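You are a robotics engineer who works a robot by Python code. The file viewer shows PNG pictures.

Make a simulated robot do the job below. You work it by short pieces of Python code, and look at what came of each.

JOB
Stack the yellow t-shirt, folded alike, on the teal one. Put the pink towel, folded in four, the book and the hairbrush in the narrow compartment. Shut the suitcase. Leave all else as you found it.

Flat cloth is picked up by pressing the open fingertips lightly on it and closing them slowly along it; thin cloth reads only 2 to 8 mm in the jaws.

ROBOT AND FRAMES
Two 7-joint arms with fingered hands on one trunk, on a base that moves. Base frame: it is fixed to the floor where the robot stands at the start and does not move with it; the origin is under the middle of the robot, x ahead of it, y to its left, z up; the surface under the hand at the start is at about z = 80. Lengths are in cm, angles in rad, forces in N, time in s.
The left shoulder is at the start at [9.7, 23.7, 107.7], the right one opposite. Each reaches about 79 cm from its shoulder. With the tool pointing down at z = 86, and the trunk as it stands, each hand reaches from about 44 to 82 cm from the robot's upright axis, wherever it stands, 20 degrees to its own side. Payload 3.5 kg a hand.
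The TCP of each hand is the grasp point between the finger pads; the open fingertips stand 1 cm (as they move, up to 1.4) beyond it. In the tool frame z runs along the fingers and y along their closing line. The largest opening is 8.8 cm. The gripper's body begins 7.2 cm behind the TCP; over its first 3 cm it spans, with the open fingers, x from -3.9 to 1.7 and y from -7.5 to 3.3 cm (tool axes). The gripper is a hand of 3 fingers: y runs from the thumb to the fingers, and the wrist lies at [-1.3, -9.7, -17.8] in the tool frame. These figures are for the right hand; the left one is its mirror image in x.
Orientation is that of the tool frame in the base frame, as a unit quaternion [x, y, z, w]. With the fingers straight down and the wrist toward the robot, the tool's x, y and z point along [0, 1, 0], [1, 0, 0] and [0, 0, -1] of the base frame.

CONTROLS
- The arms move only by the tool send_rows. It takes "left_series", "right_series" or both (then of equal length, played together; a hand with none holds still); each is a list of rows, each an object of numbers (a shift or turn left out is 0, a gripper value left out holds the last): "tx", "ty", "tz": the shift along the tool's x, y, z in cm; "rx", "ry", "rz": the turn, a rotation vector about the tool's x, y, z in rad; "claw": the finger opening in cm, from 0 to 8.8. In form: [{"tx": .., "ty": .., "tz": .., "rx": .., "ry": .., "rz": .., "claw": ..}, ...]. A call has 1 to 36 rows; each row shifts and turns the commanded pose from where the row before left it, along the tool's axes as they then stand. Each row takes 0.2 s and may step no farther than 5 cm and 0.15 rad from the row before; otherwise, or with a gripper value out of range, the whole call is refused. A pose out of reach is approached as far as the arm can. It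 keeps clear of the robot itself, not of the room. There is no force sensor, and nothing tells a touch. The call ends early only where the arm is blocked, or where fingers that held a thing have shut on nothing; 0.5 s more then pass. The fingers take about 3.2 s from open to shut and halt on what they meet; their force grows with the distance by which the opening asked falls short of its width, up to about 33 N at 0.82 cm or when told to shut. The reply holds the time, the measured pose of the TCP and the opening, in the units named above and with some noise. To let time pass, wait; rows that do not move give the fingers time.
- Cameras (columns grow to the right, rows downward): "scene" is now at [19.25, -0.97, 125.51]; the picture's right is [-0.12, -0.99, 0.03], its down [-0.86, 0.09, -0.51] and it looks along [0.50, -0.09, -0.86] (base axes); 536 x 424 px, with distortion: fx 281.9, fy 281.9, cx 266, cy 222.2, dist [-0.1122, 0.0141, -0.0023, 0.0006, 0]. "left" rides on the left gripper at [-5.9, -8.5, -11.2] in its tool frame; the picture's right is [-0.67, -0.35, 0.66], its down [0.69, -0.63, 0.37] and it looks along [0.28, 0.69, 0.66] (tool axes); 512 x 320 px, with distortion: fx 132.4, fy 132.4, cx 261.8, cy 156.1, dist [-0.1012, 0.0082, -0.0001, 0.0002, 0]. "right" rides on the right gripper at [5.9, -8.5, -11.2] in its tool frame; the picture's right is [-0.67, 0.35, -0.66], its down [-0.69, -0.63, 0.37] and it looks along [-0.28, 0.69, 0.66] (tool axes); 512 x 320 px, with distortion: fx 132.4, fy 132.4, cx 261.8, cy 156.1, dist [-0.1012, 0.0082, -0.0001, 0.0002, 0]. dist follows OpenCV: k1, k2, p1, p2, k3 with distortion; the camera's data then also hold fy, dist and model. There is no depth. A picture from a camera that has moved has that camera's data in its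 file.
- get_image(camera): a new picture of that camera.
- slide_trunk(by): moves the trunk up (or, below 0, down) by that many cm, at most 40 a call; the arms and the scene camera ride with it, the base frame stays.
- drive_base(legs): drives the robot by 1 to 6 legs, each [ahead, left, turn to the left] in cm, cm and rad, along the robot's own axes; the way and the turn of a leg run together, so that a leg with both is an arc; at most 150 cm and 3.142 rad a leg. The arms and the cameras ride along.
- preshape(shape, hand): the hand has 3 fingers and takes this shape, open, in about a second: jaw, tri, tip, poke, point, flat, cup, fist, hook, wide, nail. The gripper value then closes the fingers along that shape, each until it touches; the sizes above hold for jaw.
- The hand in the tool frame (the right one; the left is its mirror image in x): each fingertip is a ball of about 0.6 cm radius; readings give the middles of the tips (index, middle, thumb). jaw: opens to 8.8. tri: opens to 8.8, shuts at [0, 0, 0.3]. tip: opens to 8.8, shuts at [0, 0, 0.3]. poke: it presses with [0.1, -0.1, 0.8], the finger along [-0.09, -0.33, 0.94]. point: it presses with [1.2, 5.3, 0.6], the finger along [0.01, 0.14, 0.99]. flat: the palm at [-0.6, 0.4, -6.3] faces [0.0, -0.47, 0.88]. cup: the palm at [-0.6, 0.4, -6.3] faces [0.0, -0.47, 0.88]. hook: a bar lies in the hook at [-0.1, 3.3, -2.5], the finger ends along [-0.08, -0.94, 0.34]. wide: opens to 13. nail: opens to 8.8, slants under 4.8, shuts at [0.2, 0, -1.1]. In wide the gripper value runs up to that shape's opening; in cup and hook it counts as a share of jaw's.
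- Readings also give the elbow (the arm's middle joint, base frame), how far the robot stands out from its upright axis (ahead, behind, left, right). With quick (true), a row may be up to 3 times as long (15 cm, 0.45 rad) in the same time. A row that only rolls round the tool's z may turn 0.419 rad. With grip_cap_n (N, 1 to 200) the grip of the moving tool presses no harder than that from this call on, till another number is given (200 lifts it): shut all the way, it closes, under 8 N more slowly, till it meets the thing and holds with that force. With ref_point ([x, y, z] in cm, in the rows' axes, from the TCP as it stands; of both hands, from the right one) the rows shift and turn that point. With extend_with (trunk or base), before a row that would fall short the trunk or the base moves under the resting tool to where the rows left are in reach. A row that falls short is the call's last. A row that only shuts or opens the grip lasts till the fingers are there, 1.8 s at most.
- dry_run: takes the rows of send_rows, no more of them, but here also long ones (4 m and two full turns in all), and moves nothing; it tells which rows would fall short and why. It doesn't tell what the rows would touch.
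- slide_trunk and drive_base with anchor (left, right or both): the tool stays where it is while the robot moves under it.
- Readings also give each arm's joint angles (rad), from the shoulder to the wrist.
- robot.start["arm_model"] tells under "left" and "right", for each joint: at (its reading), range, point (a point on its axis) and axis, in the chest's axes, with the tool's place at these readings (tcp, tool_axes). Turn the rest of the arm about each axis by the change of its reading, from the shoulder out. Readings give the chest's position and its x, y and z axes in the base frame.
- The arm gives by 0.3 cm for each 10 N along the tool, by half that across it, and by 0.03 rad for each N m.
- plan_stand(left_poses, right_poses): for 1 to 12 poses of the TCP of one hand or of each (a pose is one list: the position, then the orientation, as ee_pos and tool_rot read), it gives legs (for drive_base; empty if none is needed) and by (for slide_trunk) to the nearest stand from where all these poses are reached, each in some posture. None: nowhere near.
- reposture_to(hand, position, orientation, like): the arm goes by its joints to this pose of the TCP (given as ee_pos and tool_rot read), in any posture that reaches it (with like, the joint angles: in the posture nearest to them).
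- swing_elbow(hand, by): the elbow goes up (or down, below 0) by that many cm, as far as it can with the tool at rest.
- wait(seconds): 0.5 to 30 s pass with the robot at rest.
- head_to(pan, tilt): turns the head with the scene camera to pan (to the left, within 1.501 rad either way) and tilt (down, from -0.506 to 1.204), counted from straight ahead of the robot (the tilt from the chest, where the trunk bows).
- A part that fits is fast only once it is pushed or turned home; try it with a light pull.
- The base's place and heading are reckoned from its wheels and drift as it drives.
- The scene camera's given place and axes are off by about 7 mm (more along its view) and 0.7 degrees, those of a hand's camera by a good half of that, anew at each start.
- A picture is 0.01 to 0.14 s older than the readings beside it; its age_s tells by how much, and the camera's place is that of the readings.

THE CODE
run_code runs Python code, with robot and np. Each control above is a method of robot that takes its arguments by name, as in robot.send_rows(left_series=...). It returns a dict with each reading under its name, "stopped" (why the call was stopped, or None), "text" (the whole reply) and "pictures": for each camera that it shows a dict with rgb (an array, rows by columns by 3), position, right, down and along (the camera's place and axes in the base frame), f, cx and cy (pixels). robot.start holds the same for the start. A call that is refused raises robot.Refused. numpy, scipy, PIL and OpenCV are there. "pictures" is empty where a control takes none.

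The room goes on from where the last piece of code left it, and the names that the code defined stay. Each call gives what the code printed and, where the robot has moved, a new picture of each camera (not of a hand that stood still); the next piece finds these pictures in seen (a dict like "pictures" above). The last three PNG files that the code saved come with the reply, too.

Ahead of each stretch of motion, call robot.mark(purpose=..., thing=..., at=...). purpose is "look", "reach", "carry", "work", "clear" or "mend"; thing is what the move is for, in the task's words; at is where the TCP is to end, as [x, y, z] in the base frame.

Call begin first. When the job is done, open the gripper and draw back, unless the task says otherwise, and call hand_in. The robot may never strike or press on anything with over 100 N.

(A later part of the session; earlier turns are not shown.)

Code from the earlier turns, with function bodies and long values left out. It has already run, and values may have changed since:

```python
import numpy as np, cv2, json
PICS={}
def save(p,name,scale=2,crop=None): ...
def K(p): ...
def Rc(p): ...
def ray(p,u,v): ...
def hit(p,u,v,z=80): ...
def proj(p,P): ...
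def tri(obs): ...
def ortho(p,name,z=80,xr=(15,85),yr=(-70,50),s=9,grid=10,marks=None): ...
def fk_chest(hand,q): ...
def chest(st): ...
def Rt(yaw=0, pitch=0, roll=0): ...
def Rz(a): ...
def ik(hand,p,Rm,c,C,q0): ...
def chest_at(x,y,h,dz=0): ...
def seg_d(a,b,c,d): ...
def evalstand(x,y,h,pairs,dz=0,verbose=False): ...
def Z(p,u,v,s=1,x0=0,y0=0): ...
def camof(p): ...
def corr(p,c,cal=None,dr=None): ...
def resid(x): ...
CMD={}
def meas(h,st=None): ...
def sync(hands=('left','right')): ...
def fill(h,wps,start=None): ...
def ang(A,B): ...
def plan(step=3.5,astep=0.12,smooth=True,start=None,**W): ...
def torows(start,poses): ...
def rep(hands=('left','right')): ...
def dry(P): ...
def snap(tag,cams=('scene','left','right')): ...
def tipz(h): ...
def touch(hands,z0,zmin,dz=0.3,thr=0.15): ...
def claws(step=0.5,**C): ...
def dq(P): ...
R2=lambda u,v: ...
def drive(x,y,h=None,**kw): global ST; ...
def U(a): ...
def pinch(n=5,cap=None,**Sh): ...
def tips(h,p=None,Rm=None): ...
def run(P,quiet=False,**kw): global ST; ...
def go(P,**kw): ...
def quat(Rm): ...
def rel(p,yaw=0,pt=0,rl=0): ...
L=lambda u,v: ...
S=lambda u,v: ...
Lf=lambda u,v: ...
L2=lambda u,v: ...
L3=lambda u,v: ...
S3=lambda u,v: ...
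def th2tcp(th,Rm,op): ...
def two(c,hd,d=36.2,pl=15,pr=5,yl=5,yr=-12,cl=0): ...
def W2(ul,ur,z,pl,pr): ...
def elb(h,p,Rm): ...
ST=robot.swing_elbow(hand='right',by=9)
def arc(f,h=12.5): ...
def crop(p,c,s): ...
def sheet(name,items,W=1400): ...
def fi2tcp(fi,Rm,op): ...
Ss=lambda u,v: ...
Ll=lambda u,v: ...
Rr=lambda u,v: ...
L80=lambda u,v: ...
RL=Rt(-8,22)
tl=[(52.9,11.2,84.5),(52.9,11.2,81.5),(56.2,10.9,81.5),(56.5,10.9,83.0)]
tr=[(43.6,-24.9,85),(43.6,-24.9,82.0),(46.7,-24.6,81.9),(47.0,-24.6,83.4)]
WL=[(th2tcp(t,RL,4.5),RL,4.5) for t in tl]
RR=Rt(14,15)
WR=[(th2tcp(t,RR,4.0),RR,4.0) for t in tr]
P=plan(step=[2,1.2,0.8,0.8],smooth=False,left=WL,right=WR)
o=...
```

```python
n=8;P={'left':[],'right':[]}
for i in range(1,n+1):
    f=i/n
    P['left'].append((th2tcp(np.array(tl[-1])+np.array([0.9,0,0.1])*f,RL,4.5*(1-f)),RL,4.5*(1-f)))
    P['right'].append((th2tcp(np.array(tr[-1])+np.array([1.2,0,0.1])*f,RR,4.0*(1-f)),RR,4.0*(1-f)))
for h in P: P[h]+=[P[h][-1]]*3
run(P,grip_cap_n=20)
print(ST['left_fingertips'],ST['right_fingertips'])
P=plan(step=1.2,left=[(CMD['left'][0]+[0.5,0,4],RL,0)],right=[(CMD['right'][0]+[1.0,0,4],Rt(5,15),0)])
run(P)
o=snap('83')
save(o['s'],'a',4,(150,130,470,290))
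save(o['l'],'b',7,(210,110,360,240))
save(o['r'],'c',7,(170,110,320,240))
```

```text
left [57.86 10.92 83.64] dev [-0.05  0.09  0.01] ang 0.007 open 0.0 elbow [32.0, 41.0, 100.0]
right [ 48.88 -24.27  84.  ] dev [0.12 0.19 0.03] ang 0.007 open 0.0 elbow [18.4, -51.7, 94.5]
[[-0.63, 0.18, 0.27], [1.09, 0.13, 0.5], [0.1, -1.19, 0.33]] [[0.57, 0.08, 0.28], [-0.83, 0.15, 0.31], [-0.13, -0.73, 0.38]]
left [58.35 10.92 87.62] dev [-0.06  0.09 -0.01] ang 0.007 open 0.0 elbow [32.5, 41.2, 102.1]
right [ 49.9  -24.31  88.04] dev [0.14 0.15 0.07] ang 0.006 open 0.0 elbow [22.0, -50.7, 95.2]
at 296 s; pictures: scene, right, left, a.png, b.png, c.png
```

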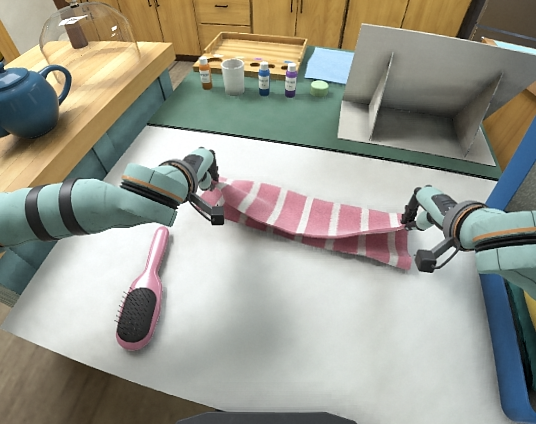

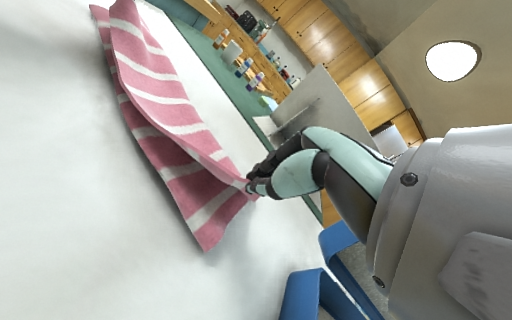

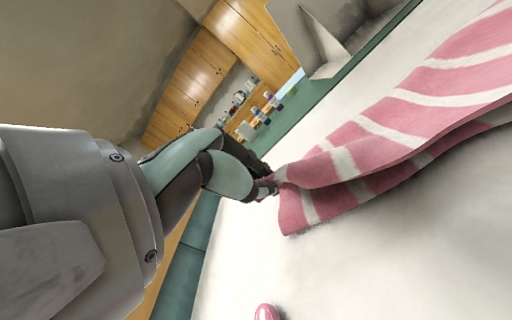

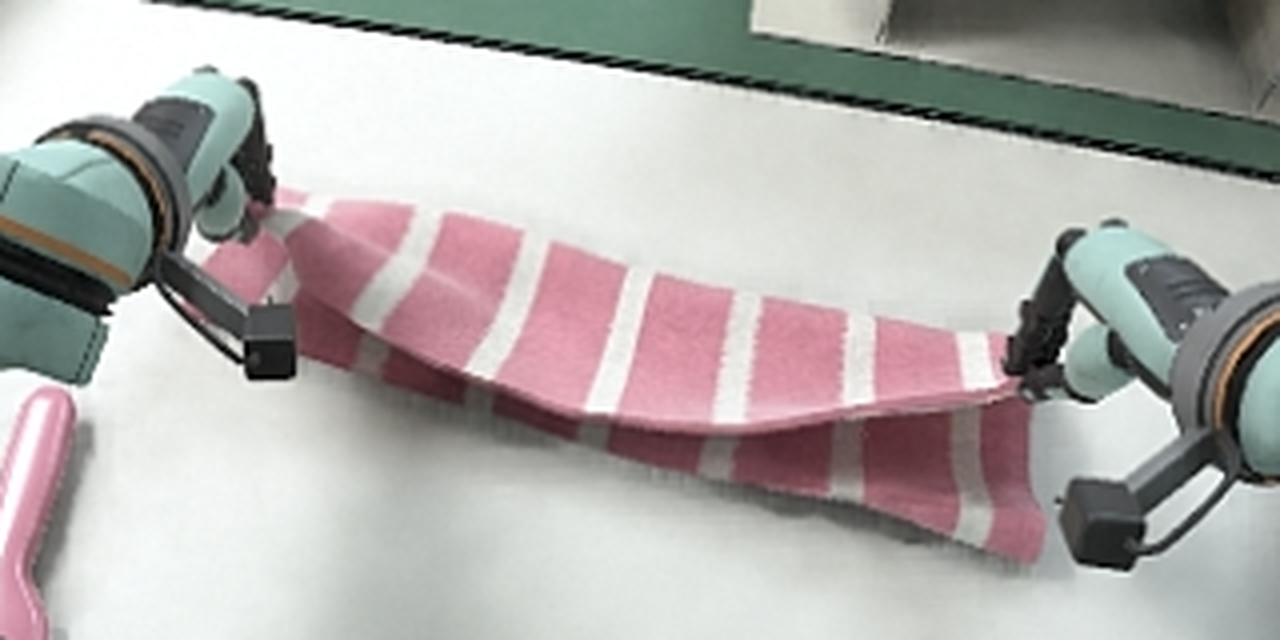

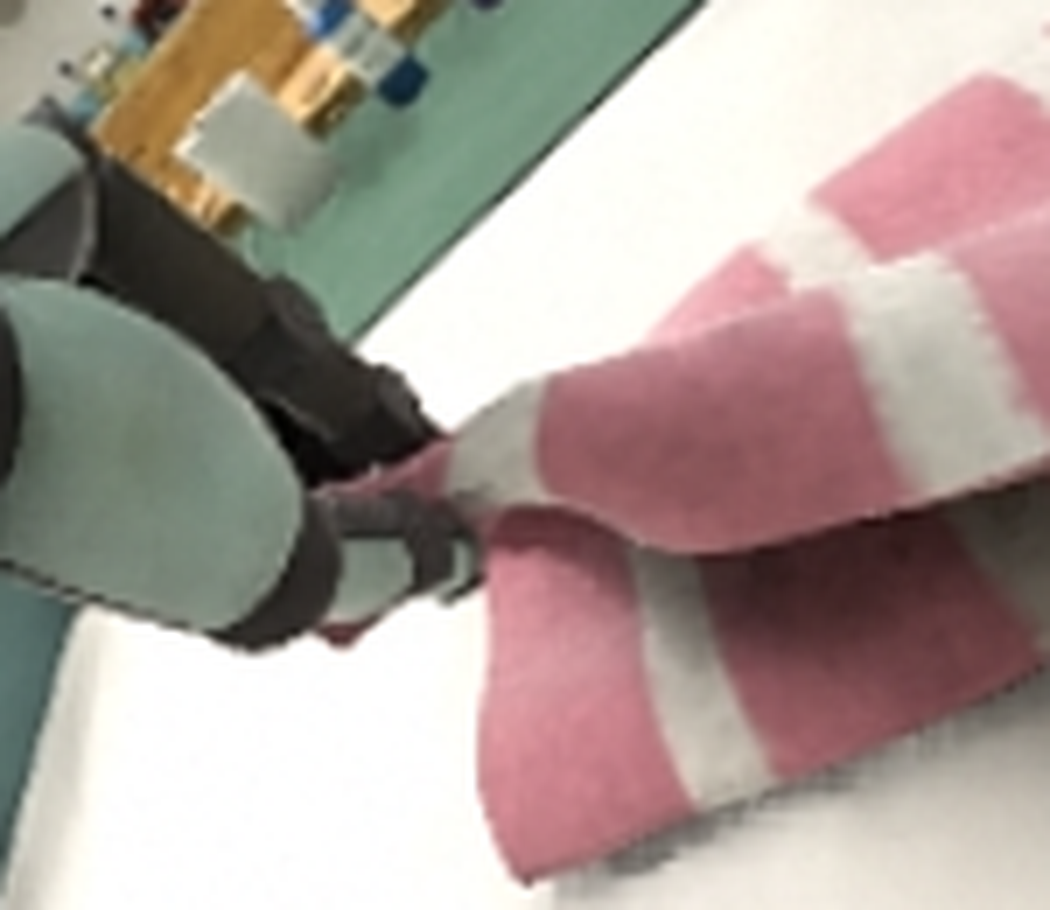

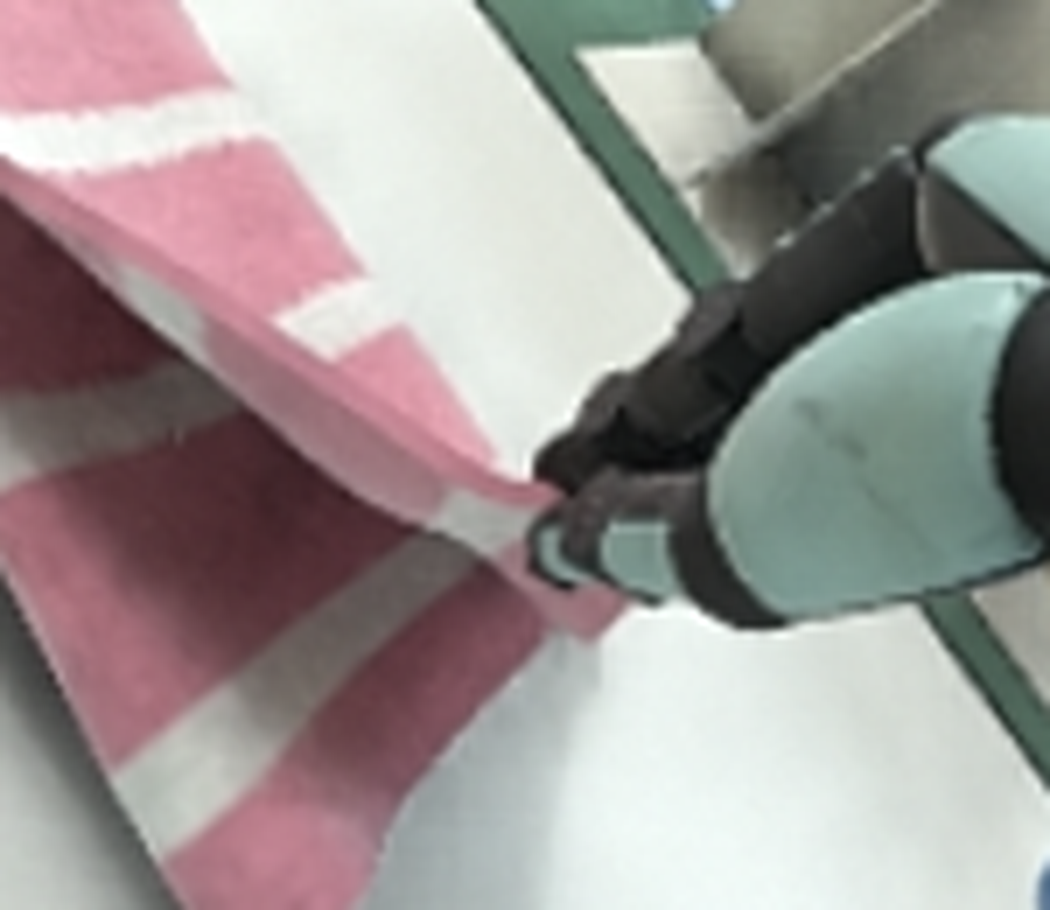

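```python
robot.mark(purpose='mend',thing='pink towel',at=[66,10,113])
W=[two((57.5,-7.5,94),-13,d=37.3,yl=5,yr=10,pl=20,pr=12),two((60.5,-8,103),-12,d=37.8,yl=5,yr=8,pl=20,pr=15),two((62,-8.3,113),-11,d=37.8,yl=5,yr=8,pl=25,pr=20)]
P=plan(step=2.0,left=[w[0] for w in W],right=[w[1] for w in W])
if go(P):
    o=snap('84')
    save(o['s'],'a',3,(100,20,500,260))
    save(o['l'],'b',4,(240,60,512,290))
    save(o['r'],'c',4,(0,60,280,290))
```

```text
left [ 65.55  10.31 113.03] dev [-0.06  0.06  0.03] ang 0.007 open 0.0 elbow [35.4, 36.89, 115.6]
right [ 58.48 -26.61 113.06] dev [0.09 0.24 0.06] ang 0.008 open 0.0 elbow [32.5, -47.01, 108.5]
at 300 s; pictures: scene, right, left, a.png, b.png, c.png
```

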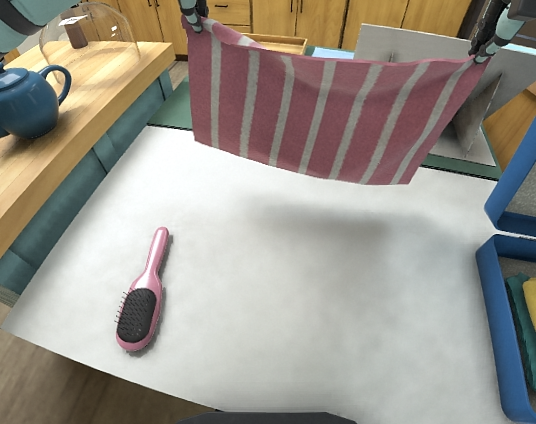

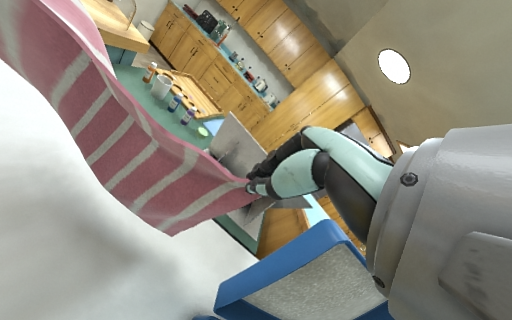

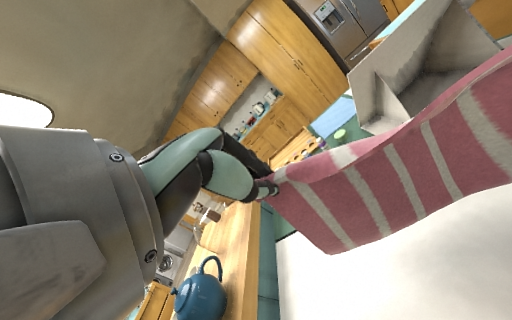

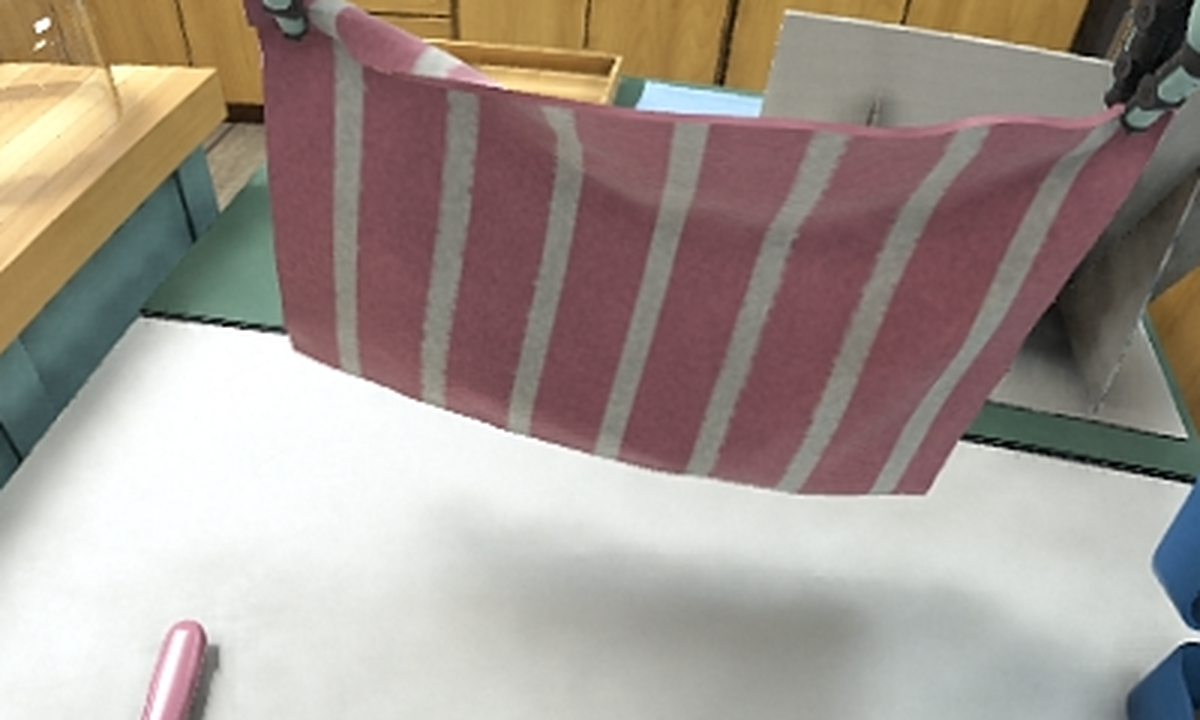

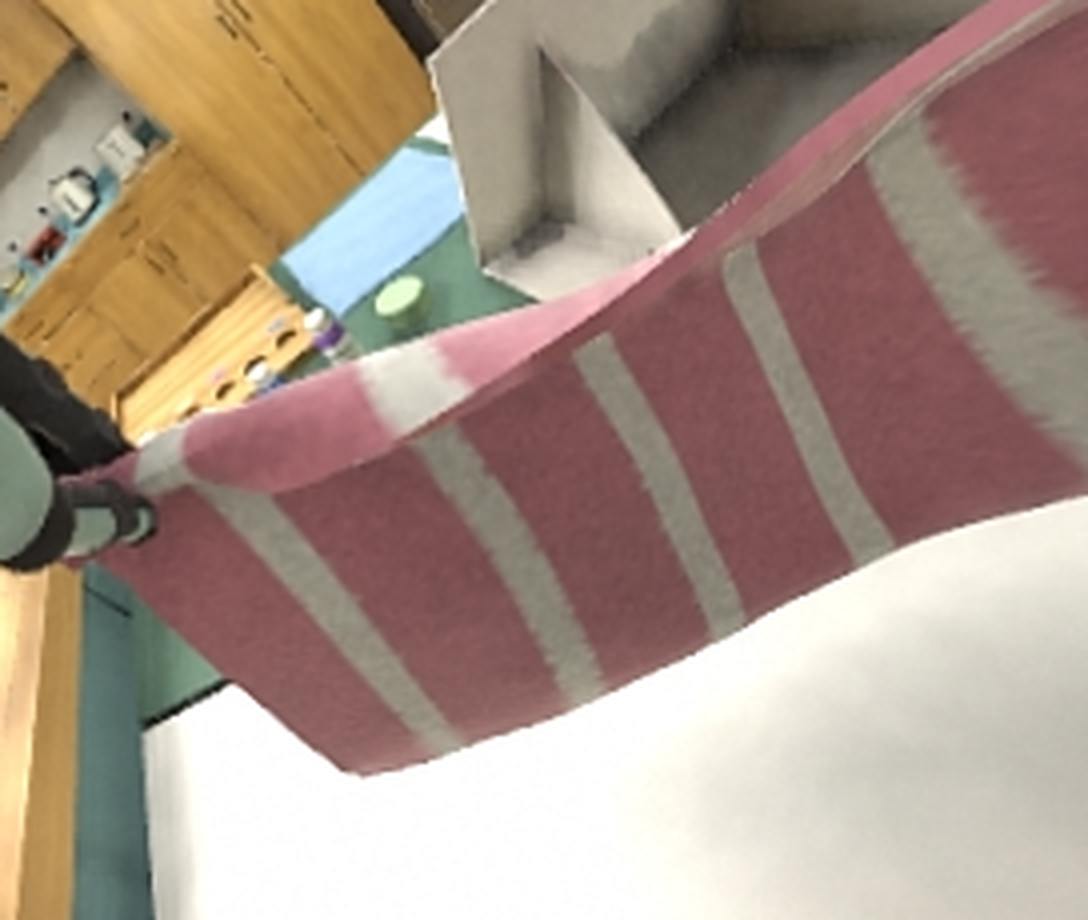

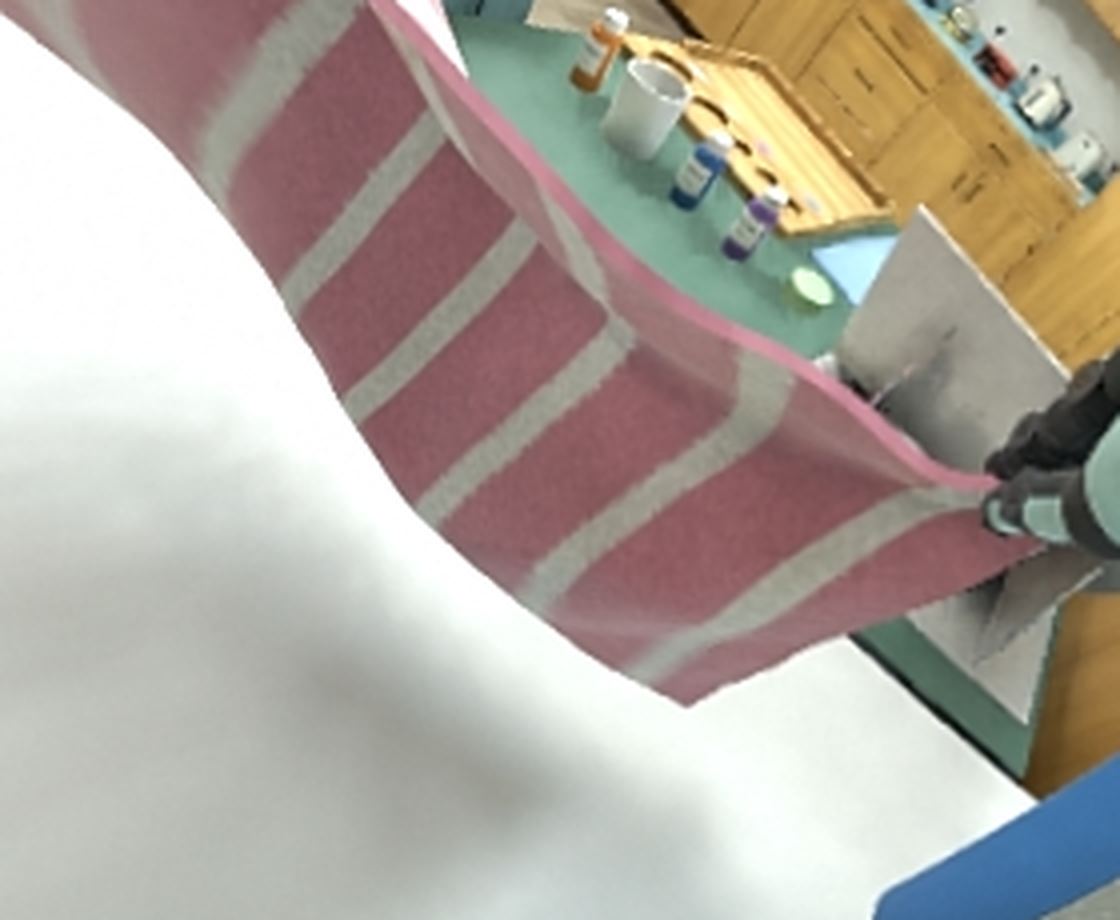

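```python
Ss=lambda u,v:Z(o['s'],u,v,3,100,20);Ll=lambda u,v:Z(o['l'],u,v,4,240,60);Rr=lambda u,v:Z(o['r'],u,v,4,0,60)
print('BL',tri([Ss(292,348),Ll(352,773)]))
print('s1',tri([Ss(350,374),Ll(450,752)]))
print('s2',tri([Ss(432,404),Ll(583,705)]))
print('s3',tri([Ss(519,433),Ll(732,633)]))
print('s4',tri([Ss(607,458),Ll(875,558)]))
print('s5',tri([Ss(699,476),Rr(427,522)]))
print('s6',tri([Ss(790,490),Rr(532,607)]))
print('BR',tri([Ss(928,494),Rr(689,707)]))
```

```text
BL (array([66.42757785, 14.95960455, 92.00091165]), [1.0, 1.0])
s1 (array([64.99375967, 10.83167649, 91.03011565]), [0.4, 0.4])
s2 (array([63.46315966,  5.24094681, 89.95432214]), [0.1, 0.1])
s3 (array([61.65583141, -0.7678574 , 89.45937639]), [1.6, 1.9])
s4 (array([60.12292566, -6.39569451, 89.04396432]), [1.7, 2.1])
s5 (array([ 59.16473981, -11.89909984,  88.55226908]), [0.4, 0.4])
s6 (array([ 59.21410325, -17.9631816 ,  87.5955611 ]), [0.6, 0.6])
BR (array([ 59.07564942, -27.06332251,  87.85979375]), [0.2, 0.2])
at 300 s; pictures: none, as the robot has not moved
```

```python
robot.mark(purpose='work',thing='pink towel',at=[54,12,91])
def two2(c,hd,dz=-2.5,**k):
    l,r=two(c,hd,**k);return (l[0]+[0,0,dz],l[1],l[2]),r
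W=[two2((67.5,-9.3,109.5),-11,dz=-2,d=37.8,yl=5,yr=8,pl=25,pr=20),two2((63.5,-8.5,104.5),-11,d=37.9,yl=5,yr=8,pl=22,pr=18),two2((57,-7.2,99),-11,d=38,yl=5,yr=8,pl=15,pr=12),two2((50,-5.8,93.5),-11,d=38,yl=5,yr=5,pl=10,pr=5)]
P=plan(step=[2.2,2,2,2],left=[w[0] for w in W],right=[w[1] for w in W])
if go(P):
    o=snap('85')
    save(o['s'],'a',3,(120,90,470,300))
    ortho(o['s'],'b',80.5,(40,80),(-35,25),16,5)
    save(o['r'],'c',3,(0,0,320,290))
```

```text
left [53.58 12.99 90.99] dev [-0.05  0.14 -0.01] ang 0.004 open 0.0 elbow [31.7, 42.9, 107.2]
right [ 46.4  -24.27  93.49] dev [ 0.03  0.18 -0.01] ang 0.008 open 0.0 elbow [26.5, -50.9, 103.0]
at 305 s; pictures: scene, right, left, a.png, b.png, c.png
```

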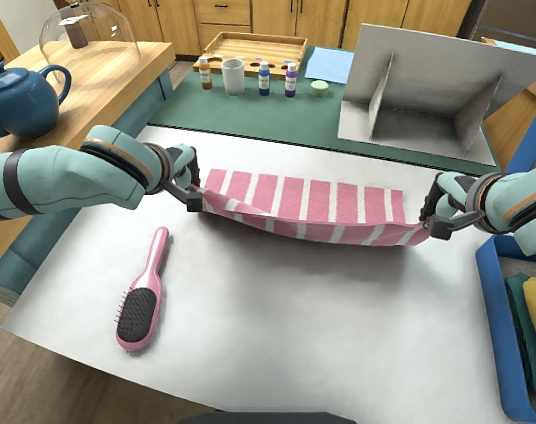

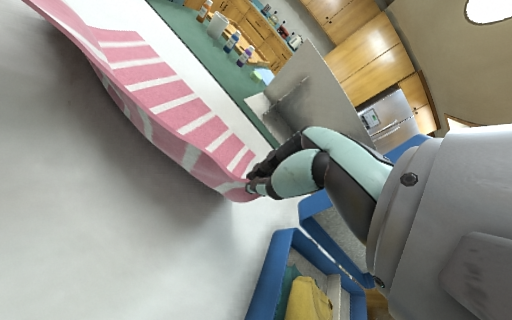

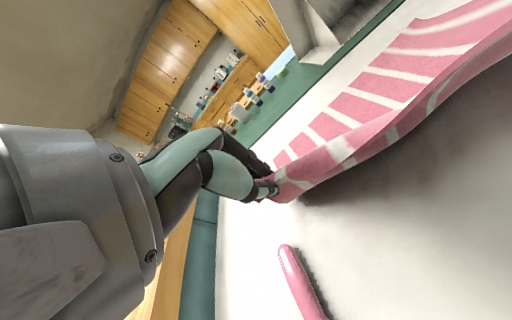

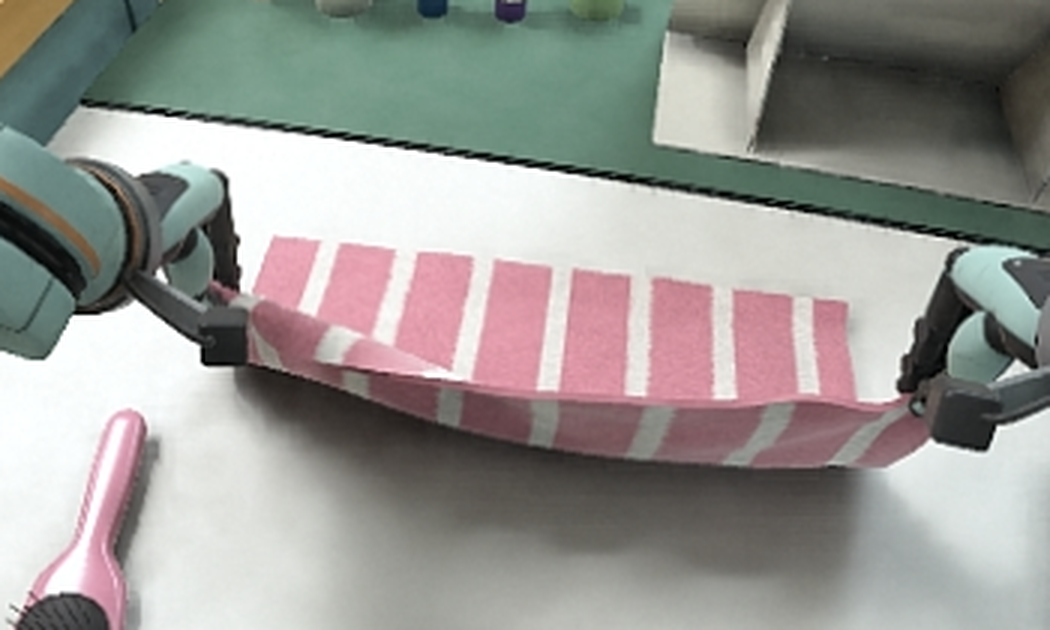

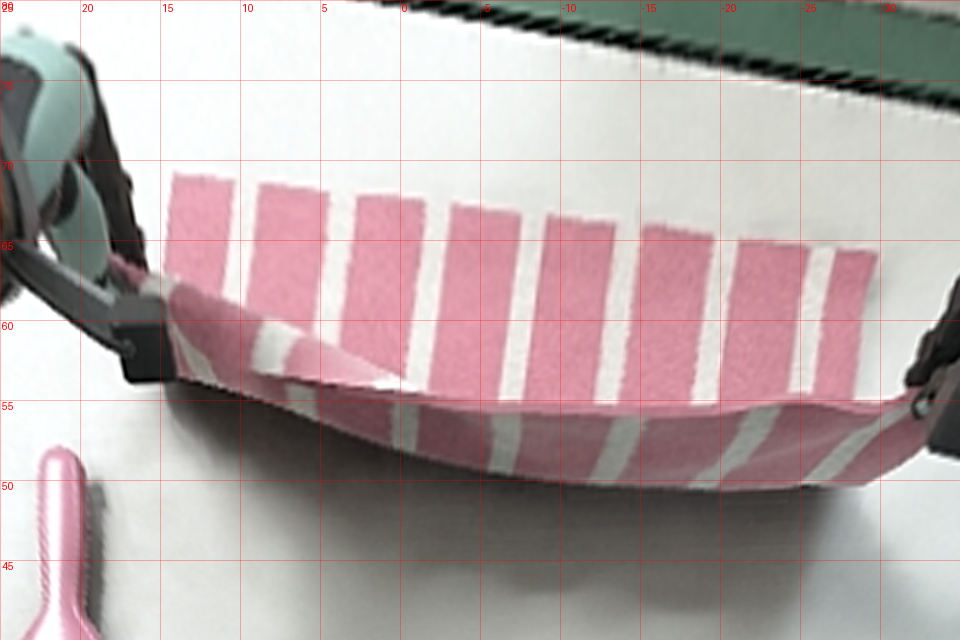

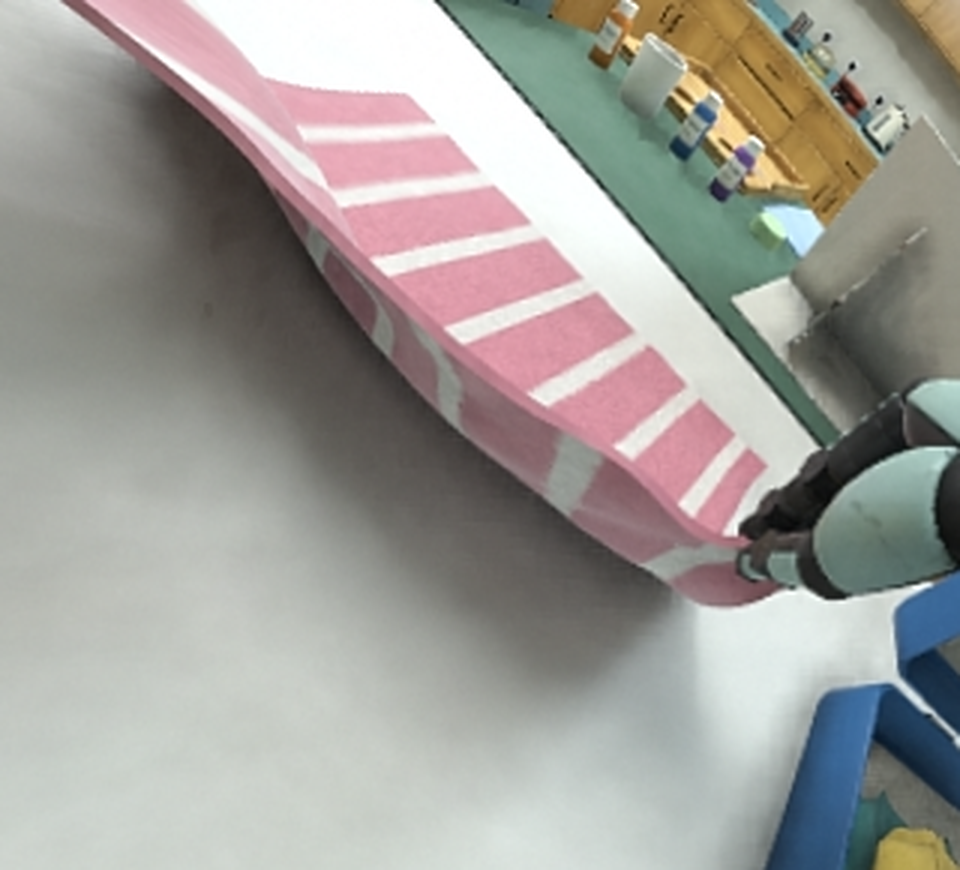

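```python
robot.mark(purpose='work',thing='pink towel',at=[66.5,11.2,82.6])
hd=-6.5
u=np.array([np.cos(np.radians(hd)),np.sin(np.radians(hd)),0]);v=np.array([-u[1],u[0],0])
Le=np.array([68.9,10.6,0]);Re=np.array([64.55,-27.5,0])
def W3(ul,zl,ur,zr,p): return (Le+ul*u+[0,0,zl],Rt(hd+3,p+2),0),(Re+ur*u+[0,0,zr],Rt(hd+3,p),0)
W=[W3(-12.5,90.3,-13,92.3,2),W3(-8,88.5,-7,89.8,-5),W3(-4,85,-2.5,85.3,-12)]
P=plan(step=1.7,left=[w[0] for w in W],right=[w[1] for w in W])
if go(P):
    o=snap('86')
    save(o['s'],'a',4,(150,110,450,280))
    ortho(o['s'],'b',81,(40,80),(-35,25),16,5)
    save(o['l'],'c',4,(220,40,480,270))
```

```text
left [64.82 11.12 85.01] dev [-0.11  0.07  0.01] ang 0.004 open 0.0 elbow [37.8, 33.2, 105.1]
right [ 62.16 -26.95  85.32] dev [0.09 0.27 0.02] ang 0.009 open 0.0 elbow [33.0, -43.3, 96.9]
at 309 s; pictures: scene, right, left, a.png, b.png, c.png
```

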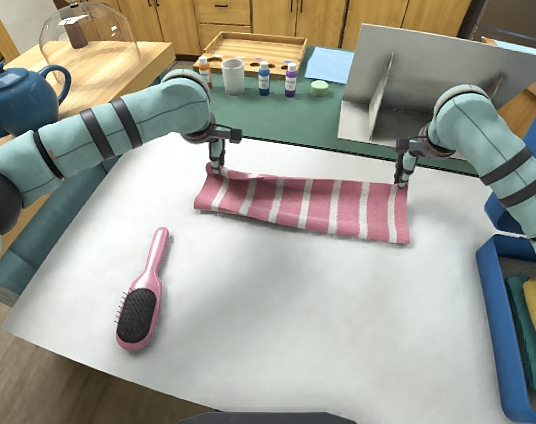

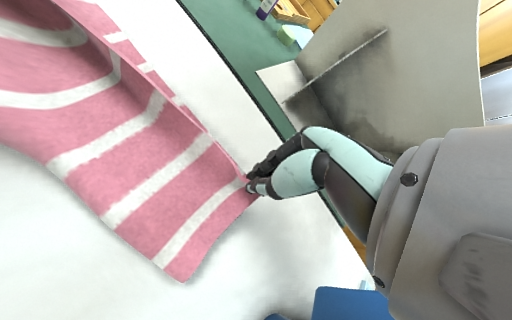

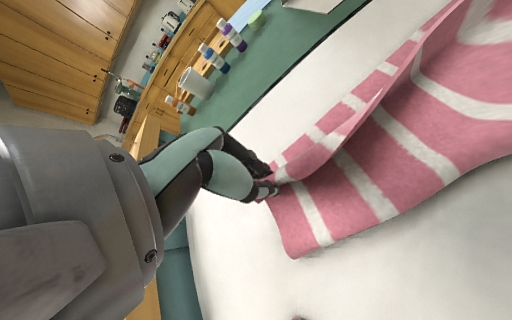

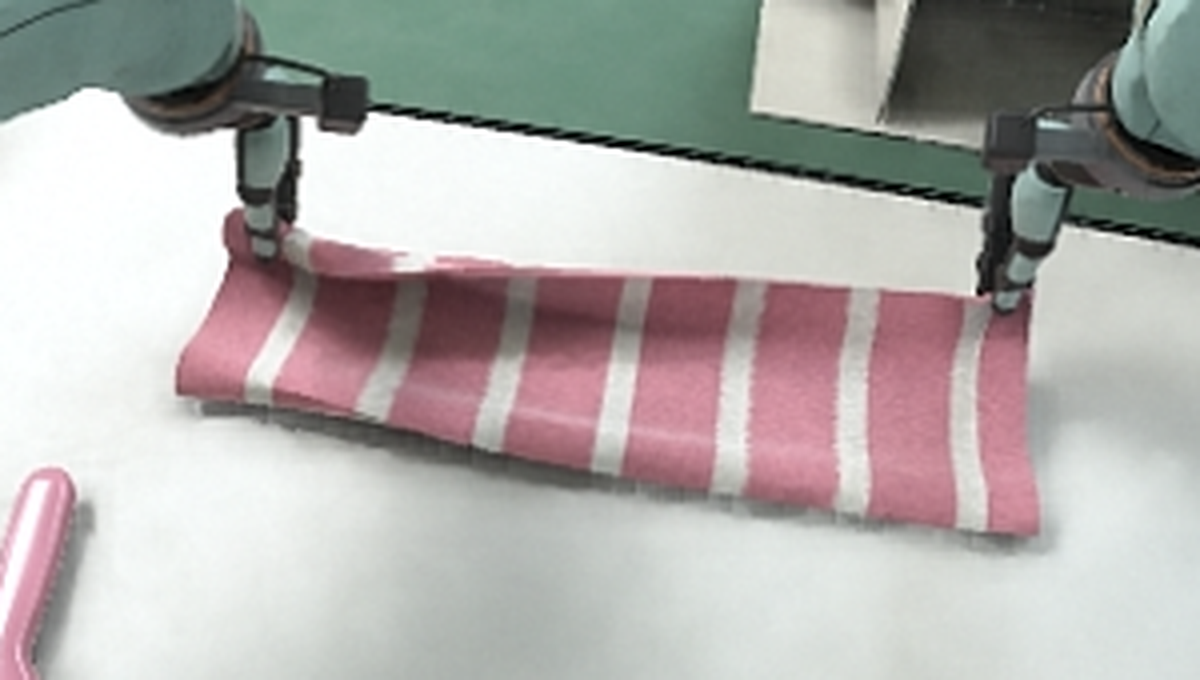

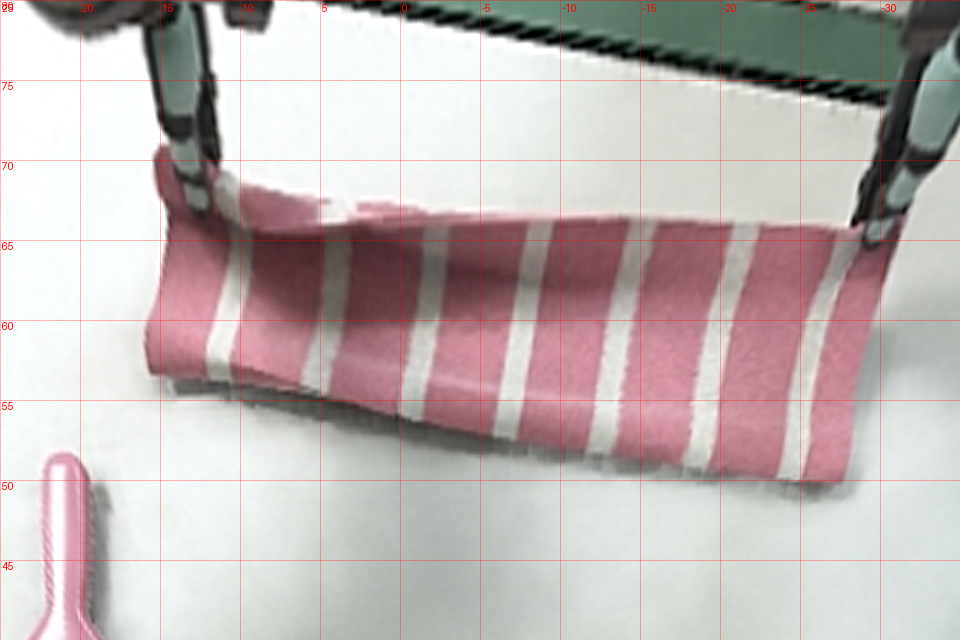

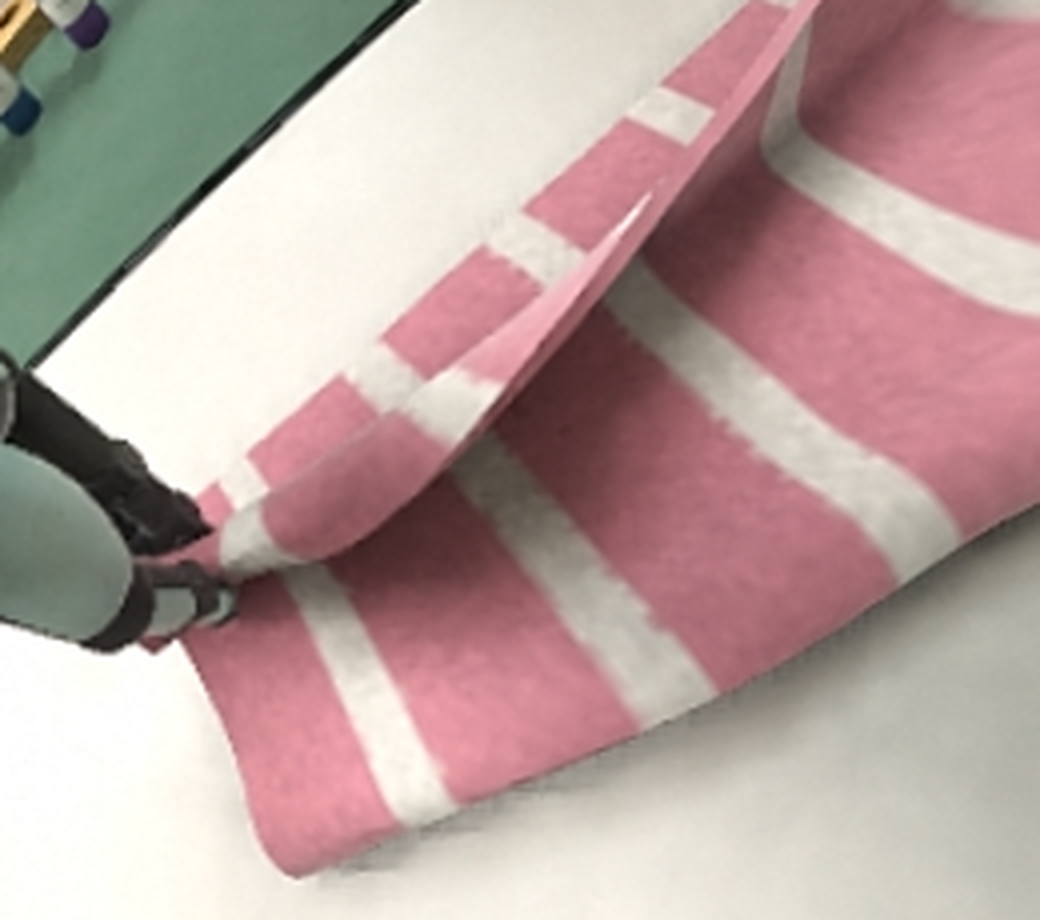

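```python
ST=robot.swing_elbow(hand='right',by=8)
l1=Le-3.8*u+[0,0,82.6];r1=Re-0.9*u+[0,0,82.4]
RLx=Rt(hd+3,-12);RRx=Rt(hd+3,-14)
WL=[(l1,RLx,0),(l1+1.3*u+[0,0,-0.1],RLx,3.0),(l1+5.5*u+[0,0,0.0],Rt(hd+3,-5),3.0),(l1+4*u+[0,2,7],Rt(hd+3,0),3.4)]
WR=[(r1,RRx,0),(r1+1.3*u+[0,0,0.1],RRx,3.0),(r1+3*u+[0,0,1.5],Rt(hd+3,-8),3.0),(r1-1*u+[0,0,8],Rt(hd+10,0),3.4)]
P=plan(step=[1.0,0.25,1.0,2.2],smooth=False,left=WL,right=WR)
if go(P):
    o=snap('87')
    save(o['s'],'a',4,(150,110,450,280))
    ortho(o['s'],'b',81.2,(40,80),(-35,25),16,5)
    save(o['l'],'c',4,(220,60,500,300))
```

```text
left [69.03 12.67 89.62] dev [-0.07  0.09  0.02] ang 0.004 open 3.34 elbow [37.7, 33.7, 106.3]
right [ 62.76 -27.03  90.44] dev [0.1  0.25 0.04] ang 0.004 open 3.46 elbow [31.3, -47.9, 106.2]
at 314 s; pictures: scene, right, left, a.png, b.png, c.png
```

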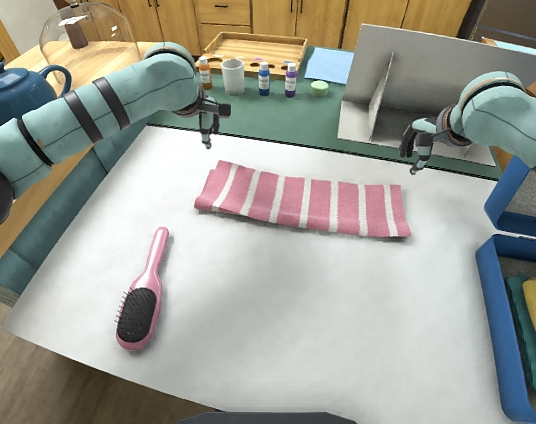

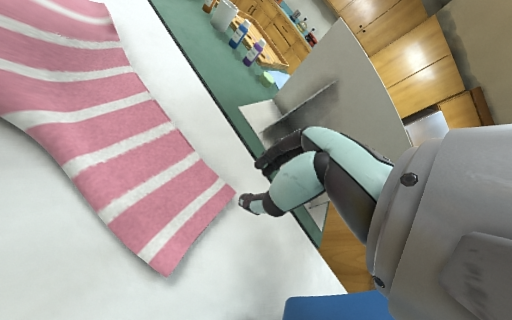

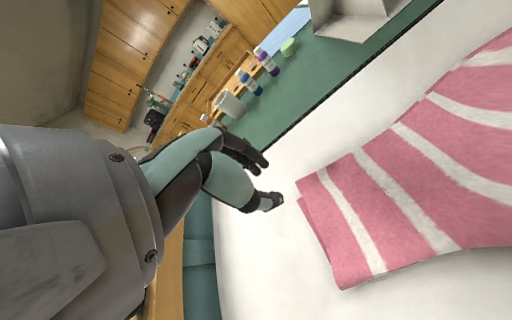

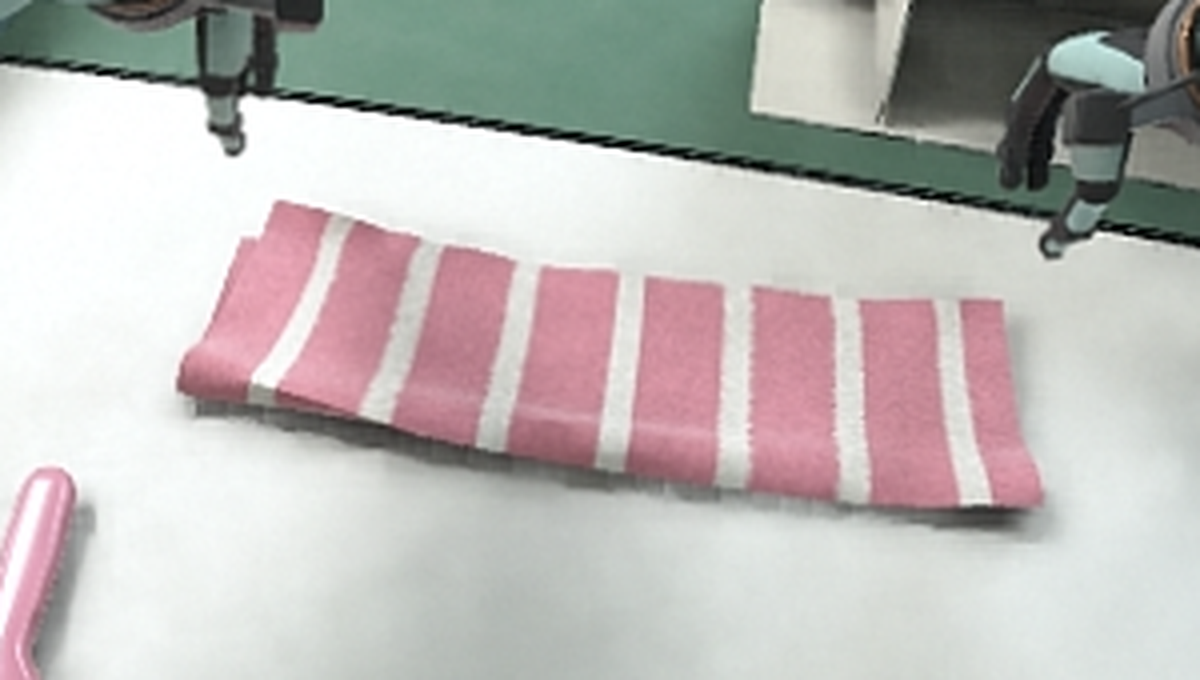

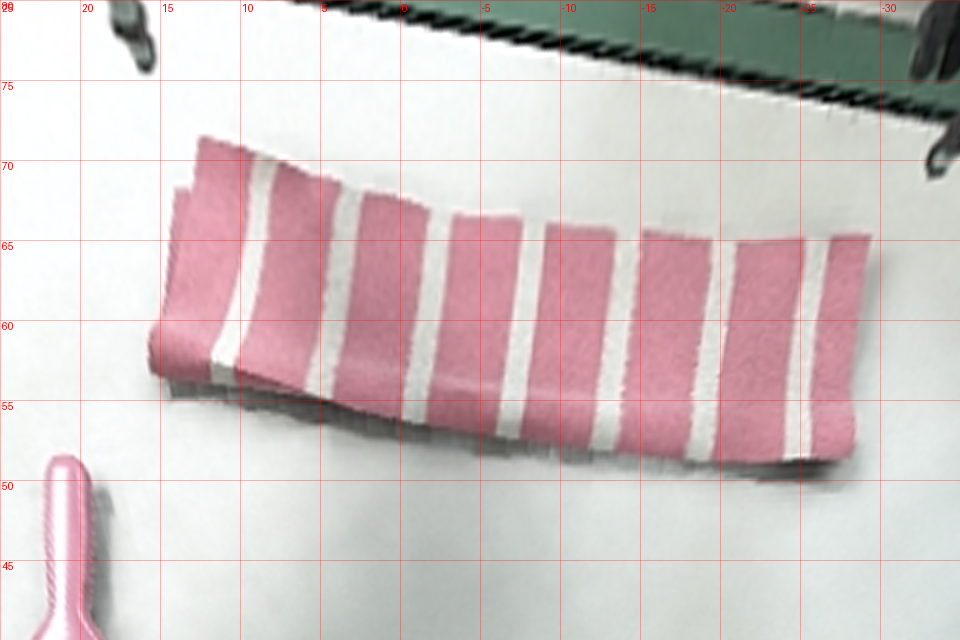

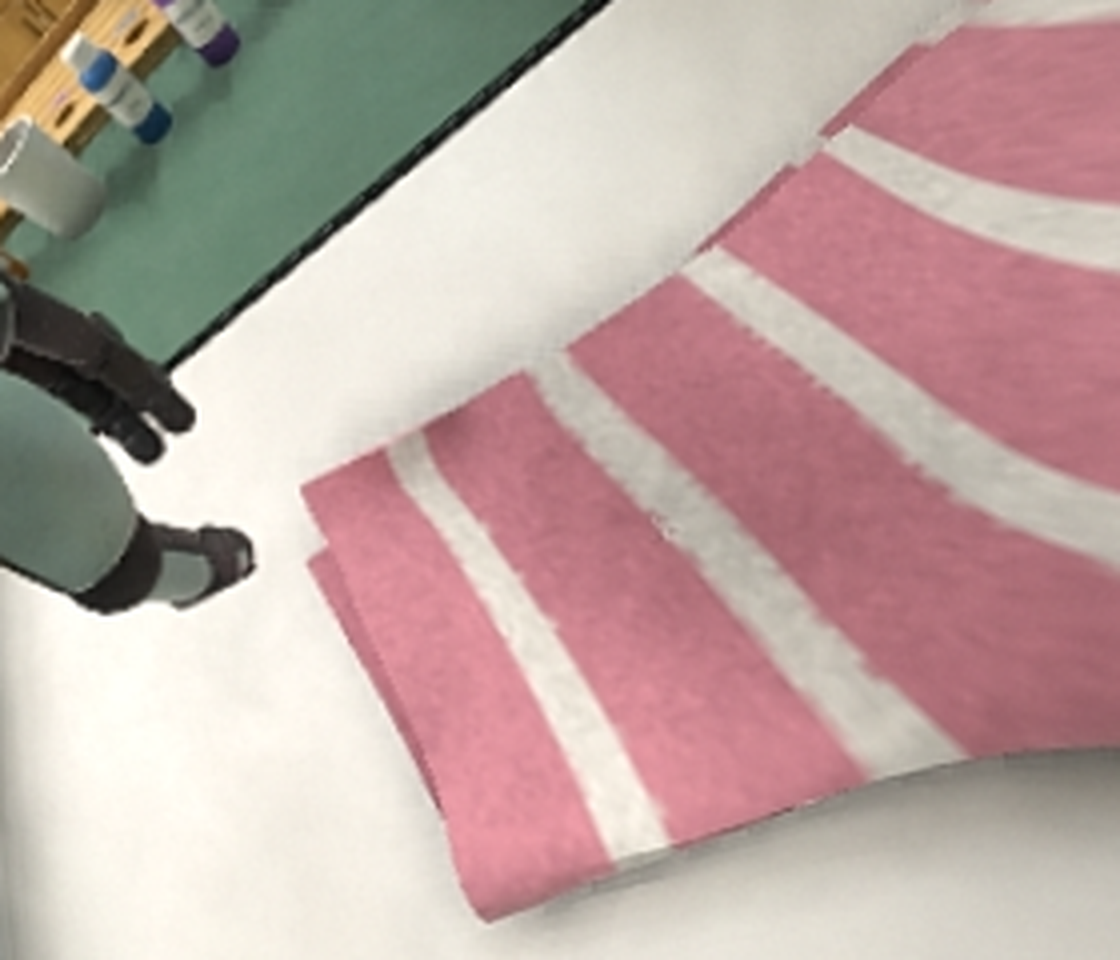

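```python
Ss=lambda u,v:Z(o['s'],u,v,4,150,110);Ll=lambda u,v:Z(o['l'],u,v,4,220,60)
print('lower far',tri([Ss(242,238),Ll(307,565)]))
print('upper far',tri([Ss(276,200),Ll(300,488)]))
print('fold',tri([Ss(178,390),Ll(490,922)]))
print('loop top',tri([Ss(185,352),Ll(445,820)]))
RL=Rt(-88,10,0)
W=[((63,16,89),Rt(-50,8),3.4),((61.2,13.2,84),RL,3.4),((61.2,13.2,81.3),RL,3.4),((60,6,95),Rt(-90,5,3),0),((58.5,-7,99),Rt(-92,0,8),0),((57,-20,93),Rt(-95,-3,12),0),((56.2,-25.5,84),Rt(-95,-5,14),0)]
P=plan(step=3.5,left=W)
print(dq(P))
c,C=chest(ST);q=np.array(ST['left_joint angles'])
for w in W:
    q,e,pts=ik('left',w[0],w[1],c,C,q);print(np.round(q,2),round(e,2),np.round(pts[3],1))
```

```text
lower far (array([68.40932569, 14.04336702, 80.97907763]), [0.4, 0.6])
upper far (array([70.44326647, 12.11369514, 82.15508739]), [0.7, 1.0])
fold (array([56.45870198, 15.34832758, 81.58534218]), [0.3, 0.6])
loop top (array([59.20335488, 15.25832201, 81.28240741]), [1.8, 3.2])
left hand would fall short: row 29 (row 29: the arm would meet the other arm; short by 3.8 cm and 0.017 rad; the last pose is in reach with the trunk moved by -5.0 cm; with extend_with the robot looks for a place from which the rows are in reach)
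[ 1.18  0.93 -0.7   1.51  1.78 -1.2   0.07] 0.0 [ 32.1  40.8 100.1]
[ 1.2   0.68 -0.59  1.1   2.23 -1.65 -0.66] 0.0 [34.8 34.6 96.8]
[ 1.17  0.65 -0.59  1.06  2.2  -1.62 -0.72] 0.0 [34.6 34.1 95.6]
[ 1.43  0.67 -0.68  1.26  2.22 -1.68 -0.34] 0.0 [ 37.7  32.4 102.9]
[ 1.66  0.43 -0.8   1.18  2.04 -1.62 -0.18] 0.0 [ 40.2  23.3 106.9]
[ 1.75  0.06 -0.91  0.85  1.82 -1.4  -0.31] 0.0 [ 38.5  11.8 106.4]
[ 1.78 -0.27 -0.96  0.34  1.74 -1.15 -0.61] 0.01 [ 33.7   3.4 104.7]
at 314 s; pictures: scene
```

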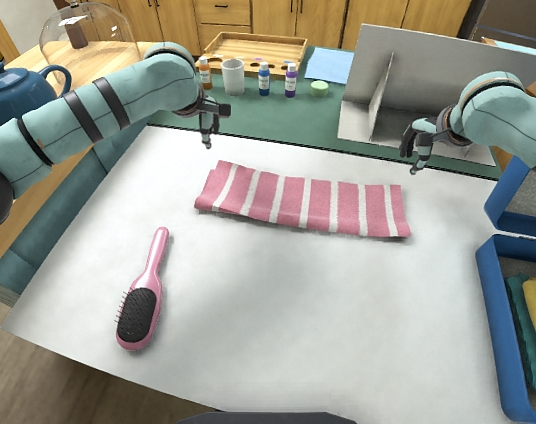

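```python
robot.mark(purpose='reach',thing='pink towel',at=[61,12.5,81.3])
RL=Rt(-88,10,0)
P=plan(step=2.5,astep=0.14,left=[((64,15,90),Rt(-45,5),3.4),(th2tcp((61.2,15,84.5),RL,3.4),RL,3.4)],right=[((52,-29,97),Rt(20,0),3.4),((42,-33,100),Rt(35,0),3.4)])
if go(P):
    o=snap('88')
    save(o['s'],'a',7,(140,130,290,250))
    save(o['l'],'b',6,(200,110,380,290))
```

```text
left [61.23 12.83 85.17] dev [-0.05  0.12 -0.04] ang 0.006 open 3.34 elbow [35.1, 36.2, 99.5]
right [ 42.24 -32.77 100.03] dev [0.24 0.23 0.03] ang 0.005 open 3.46 elbow [8.8, -51.1, 123.0]
at 317 s; pictures: scene, right, left, a.png, b.png
```

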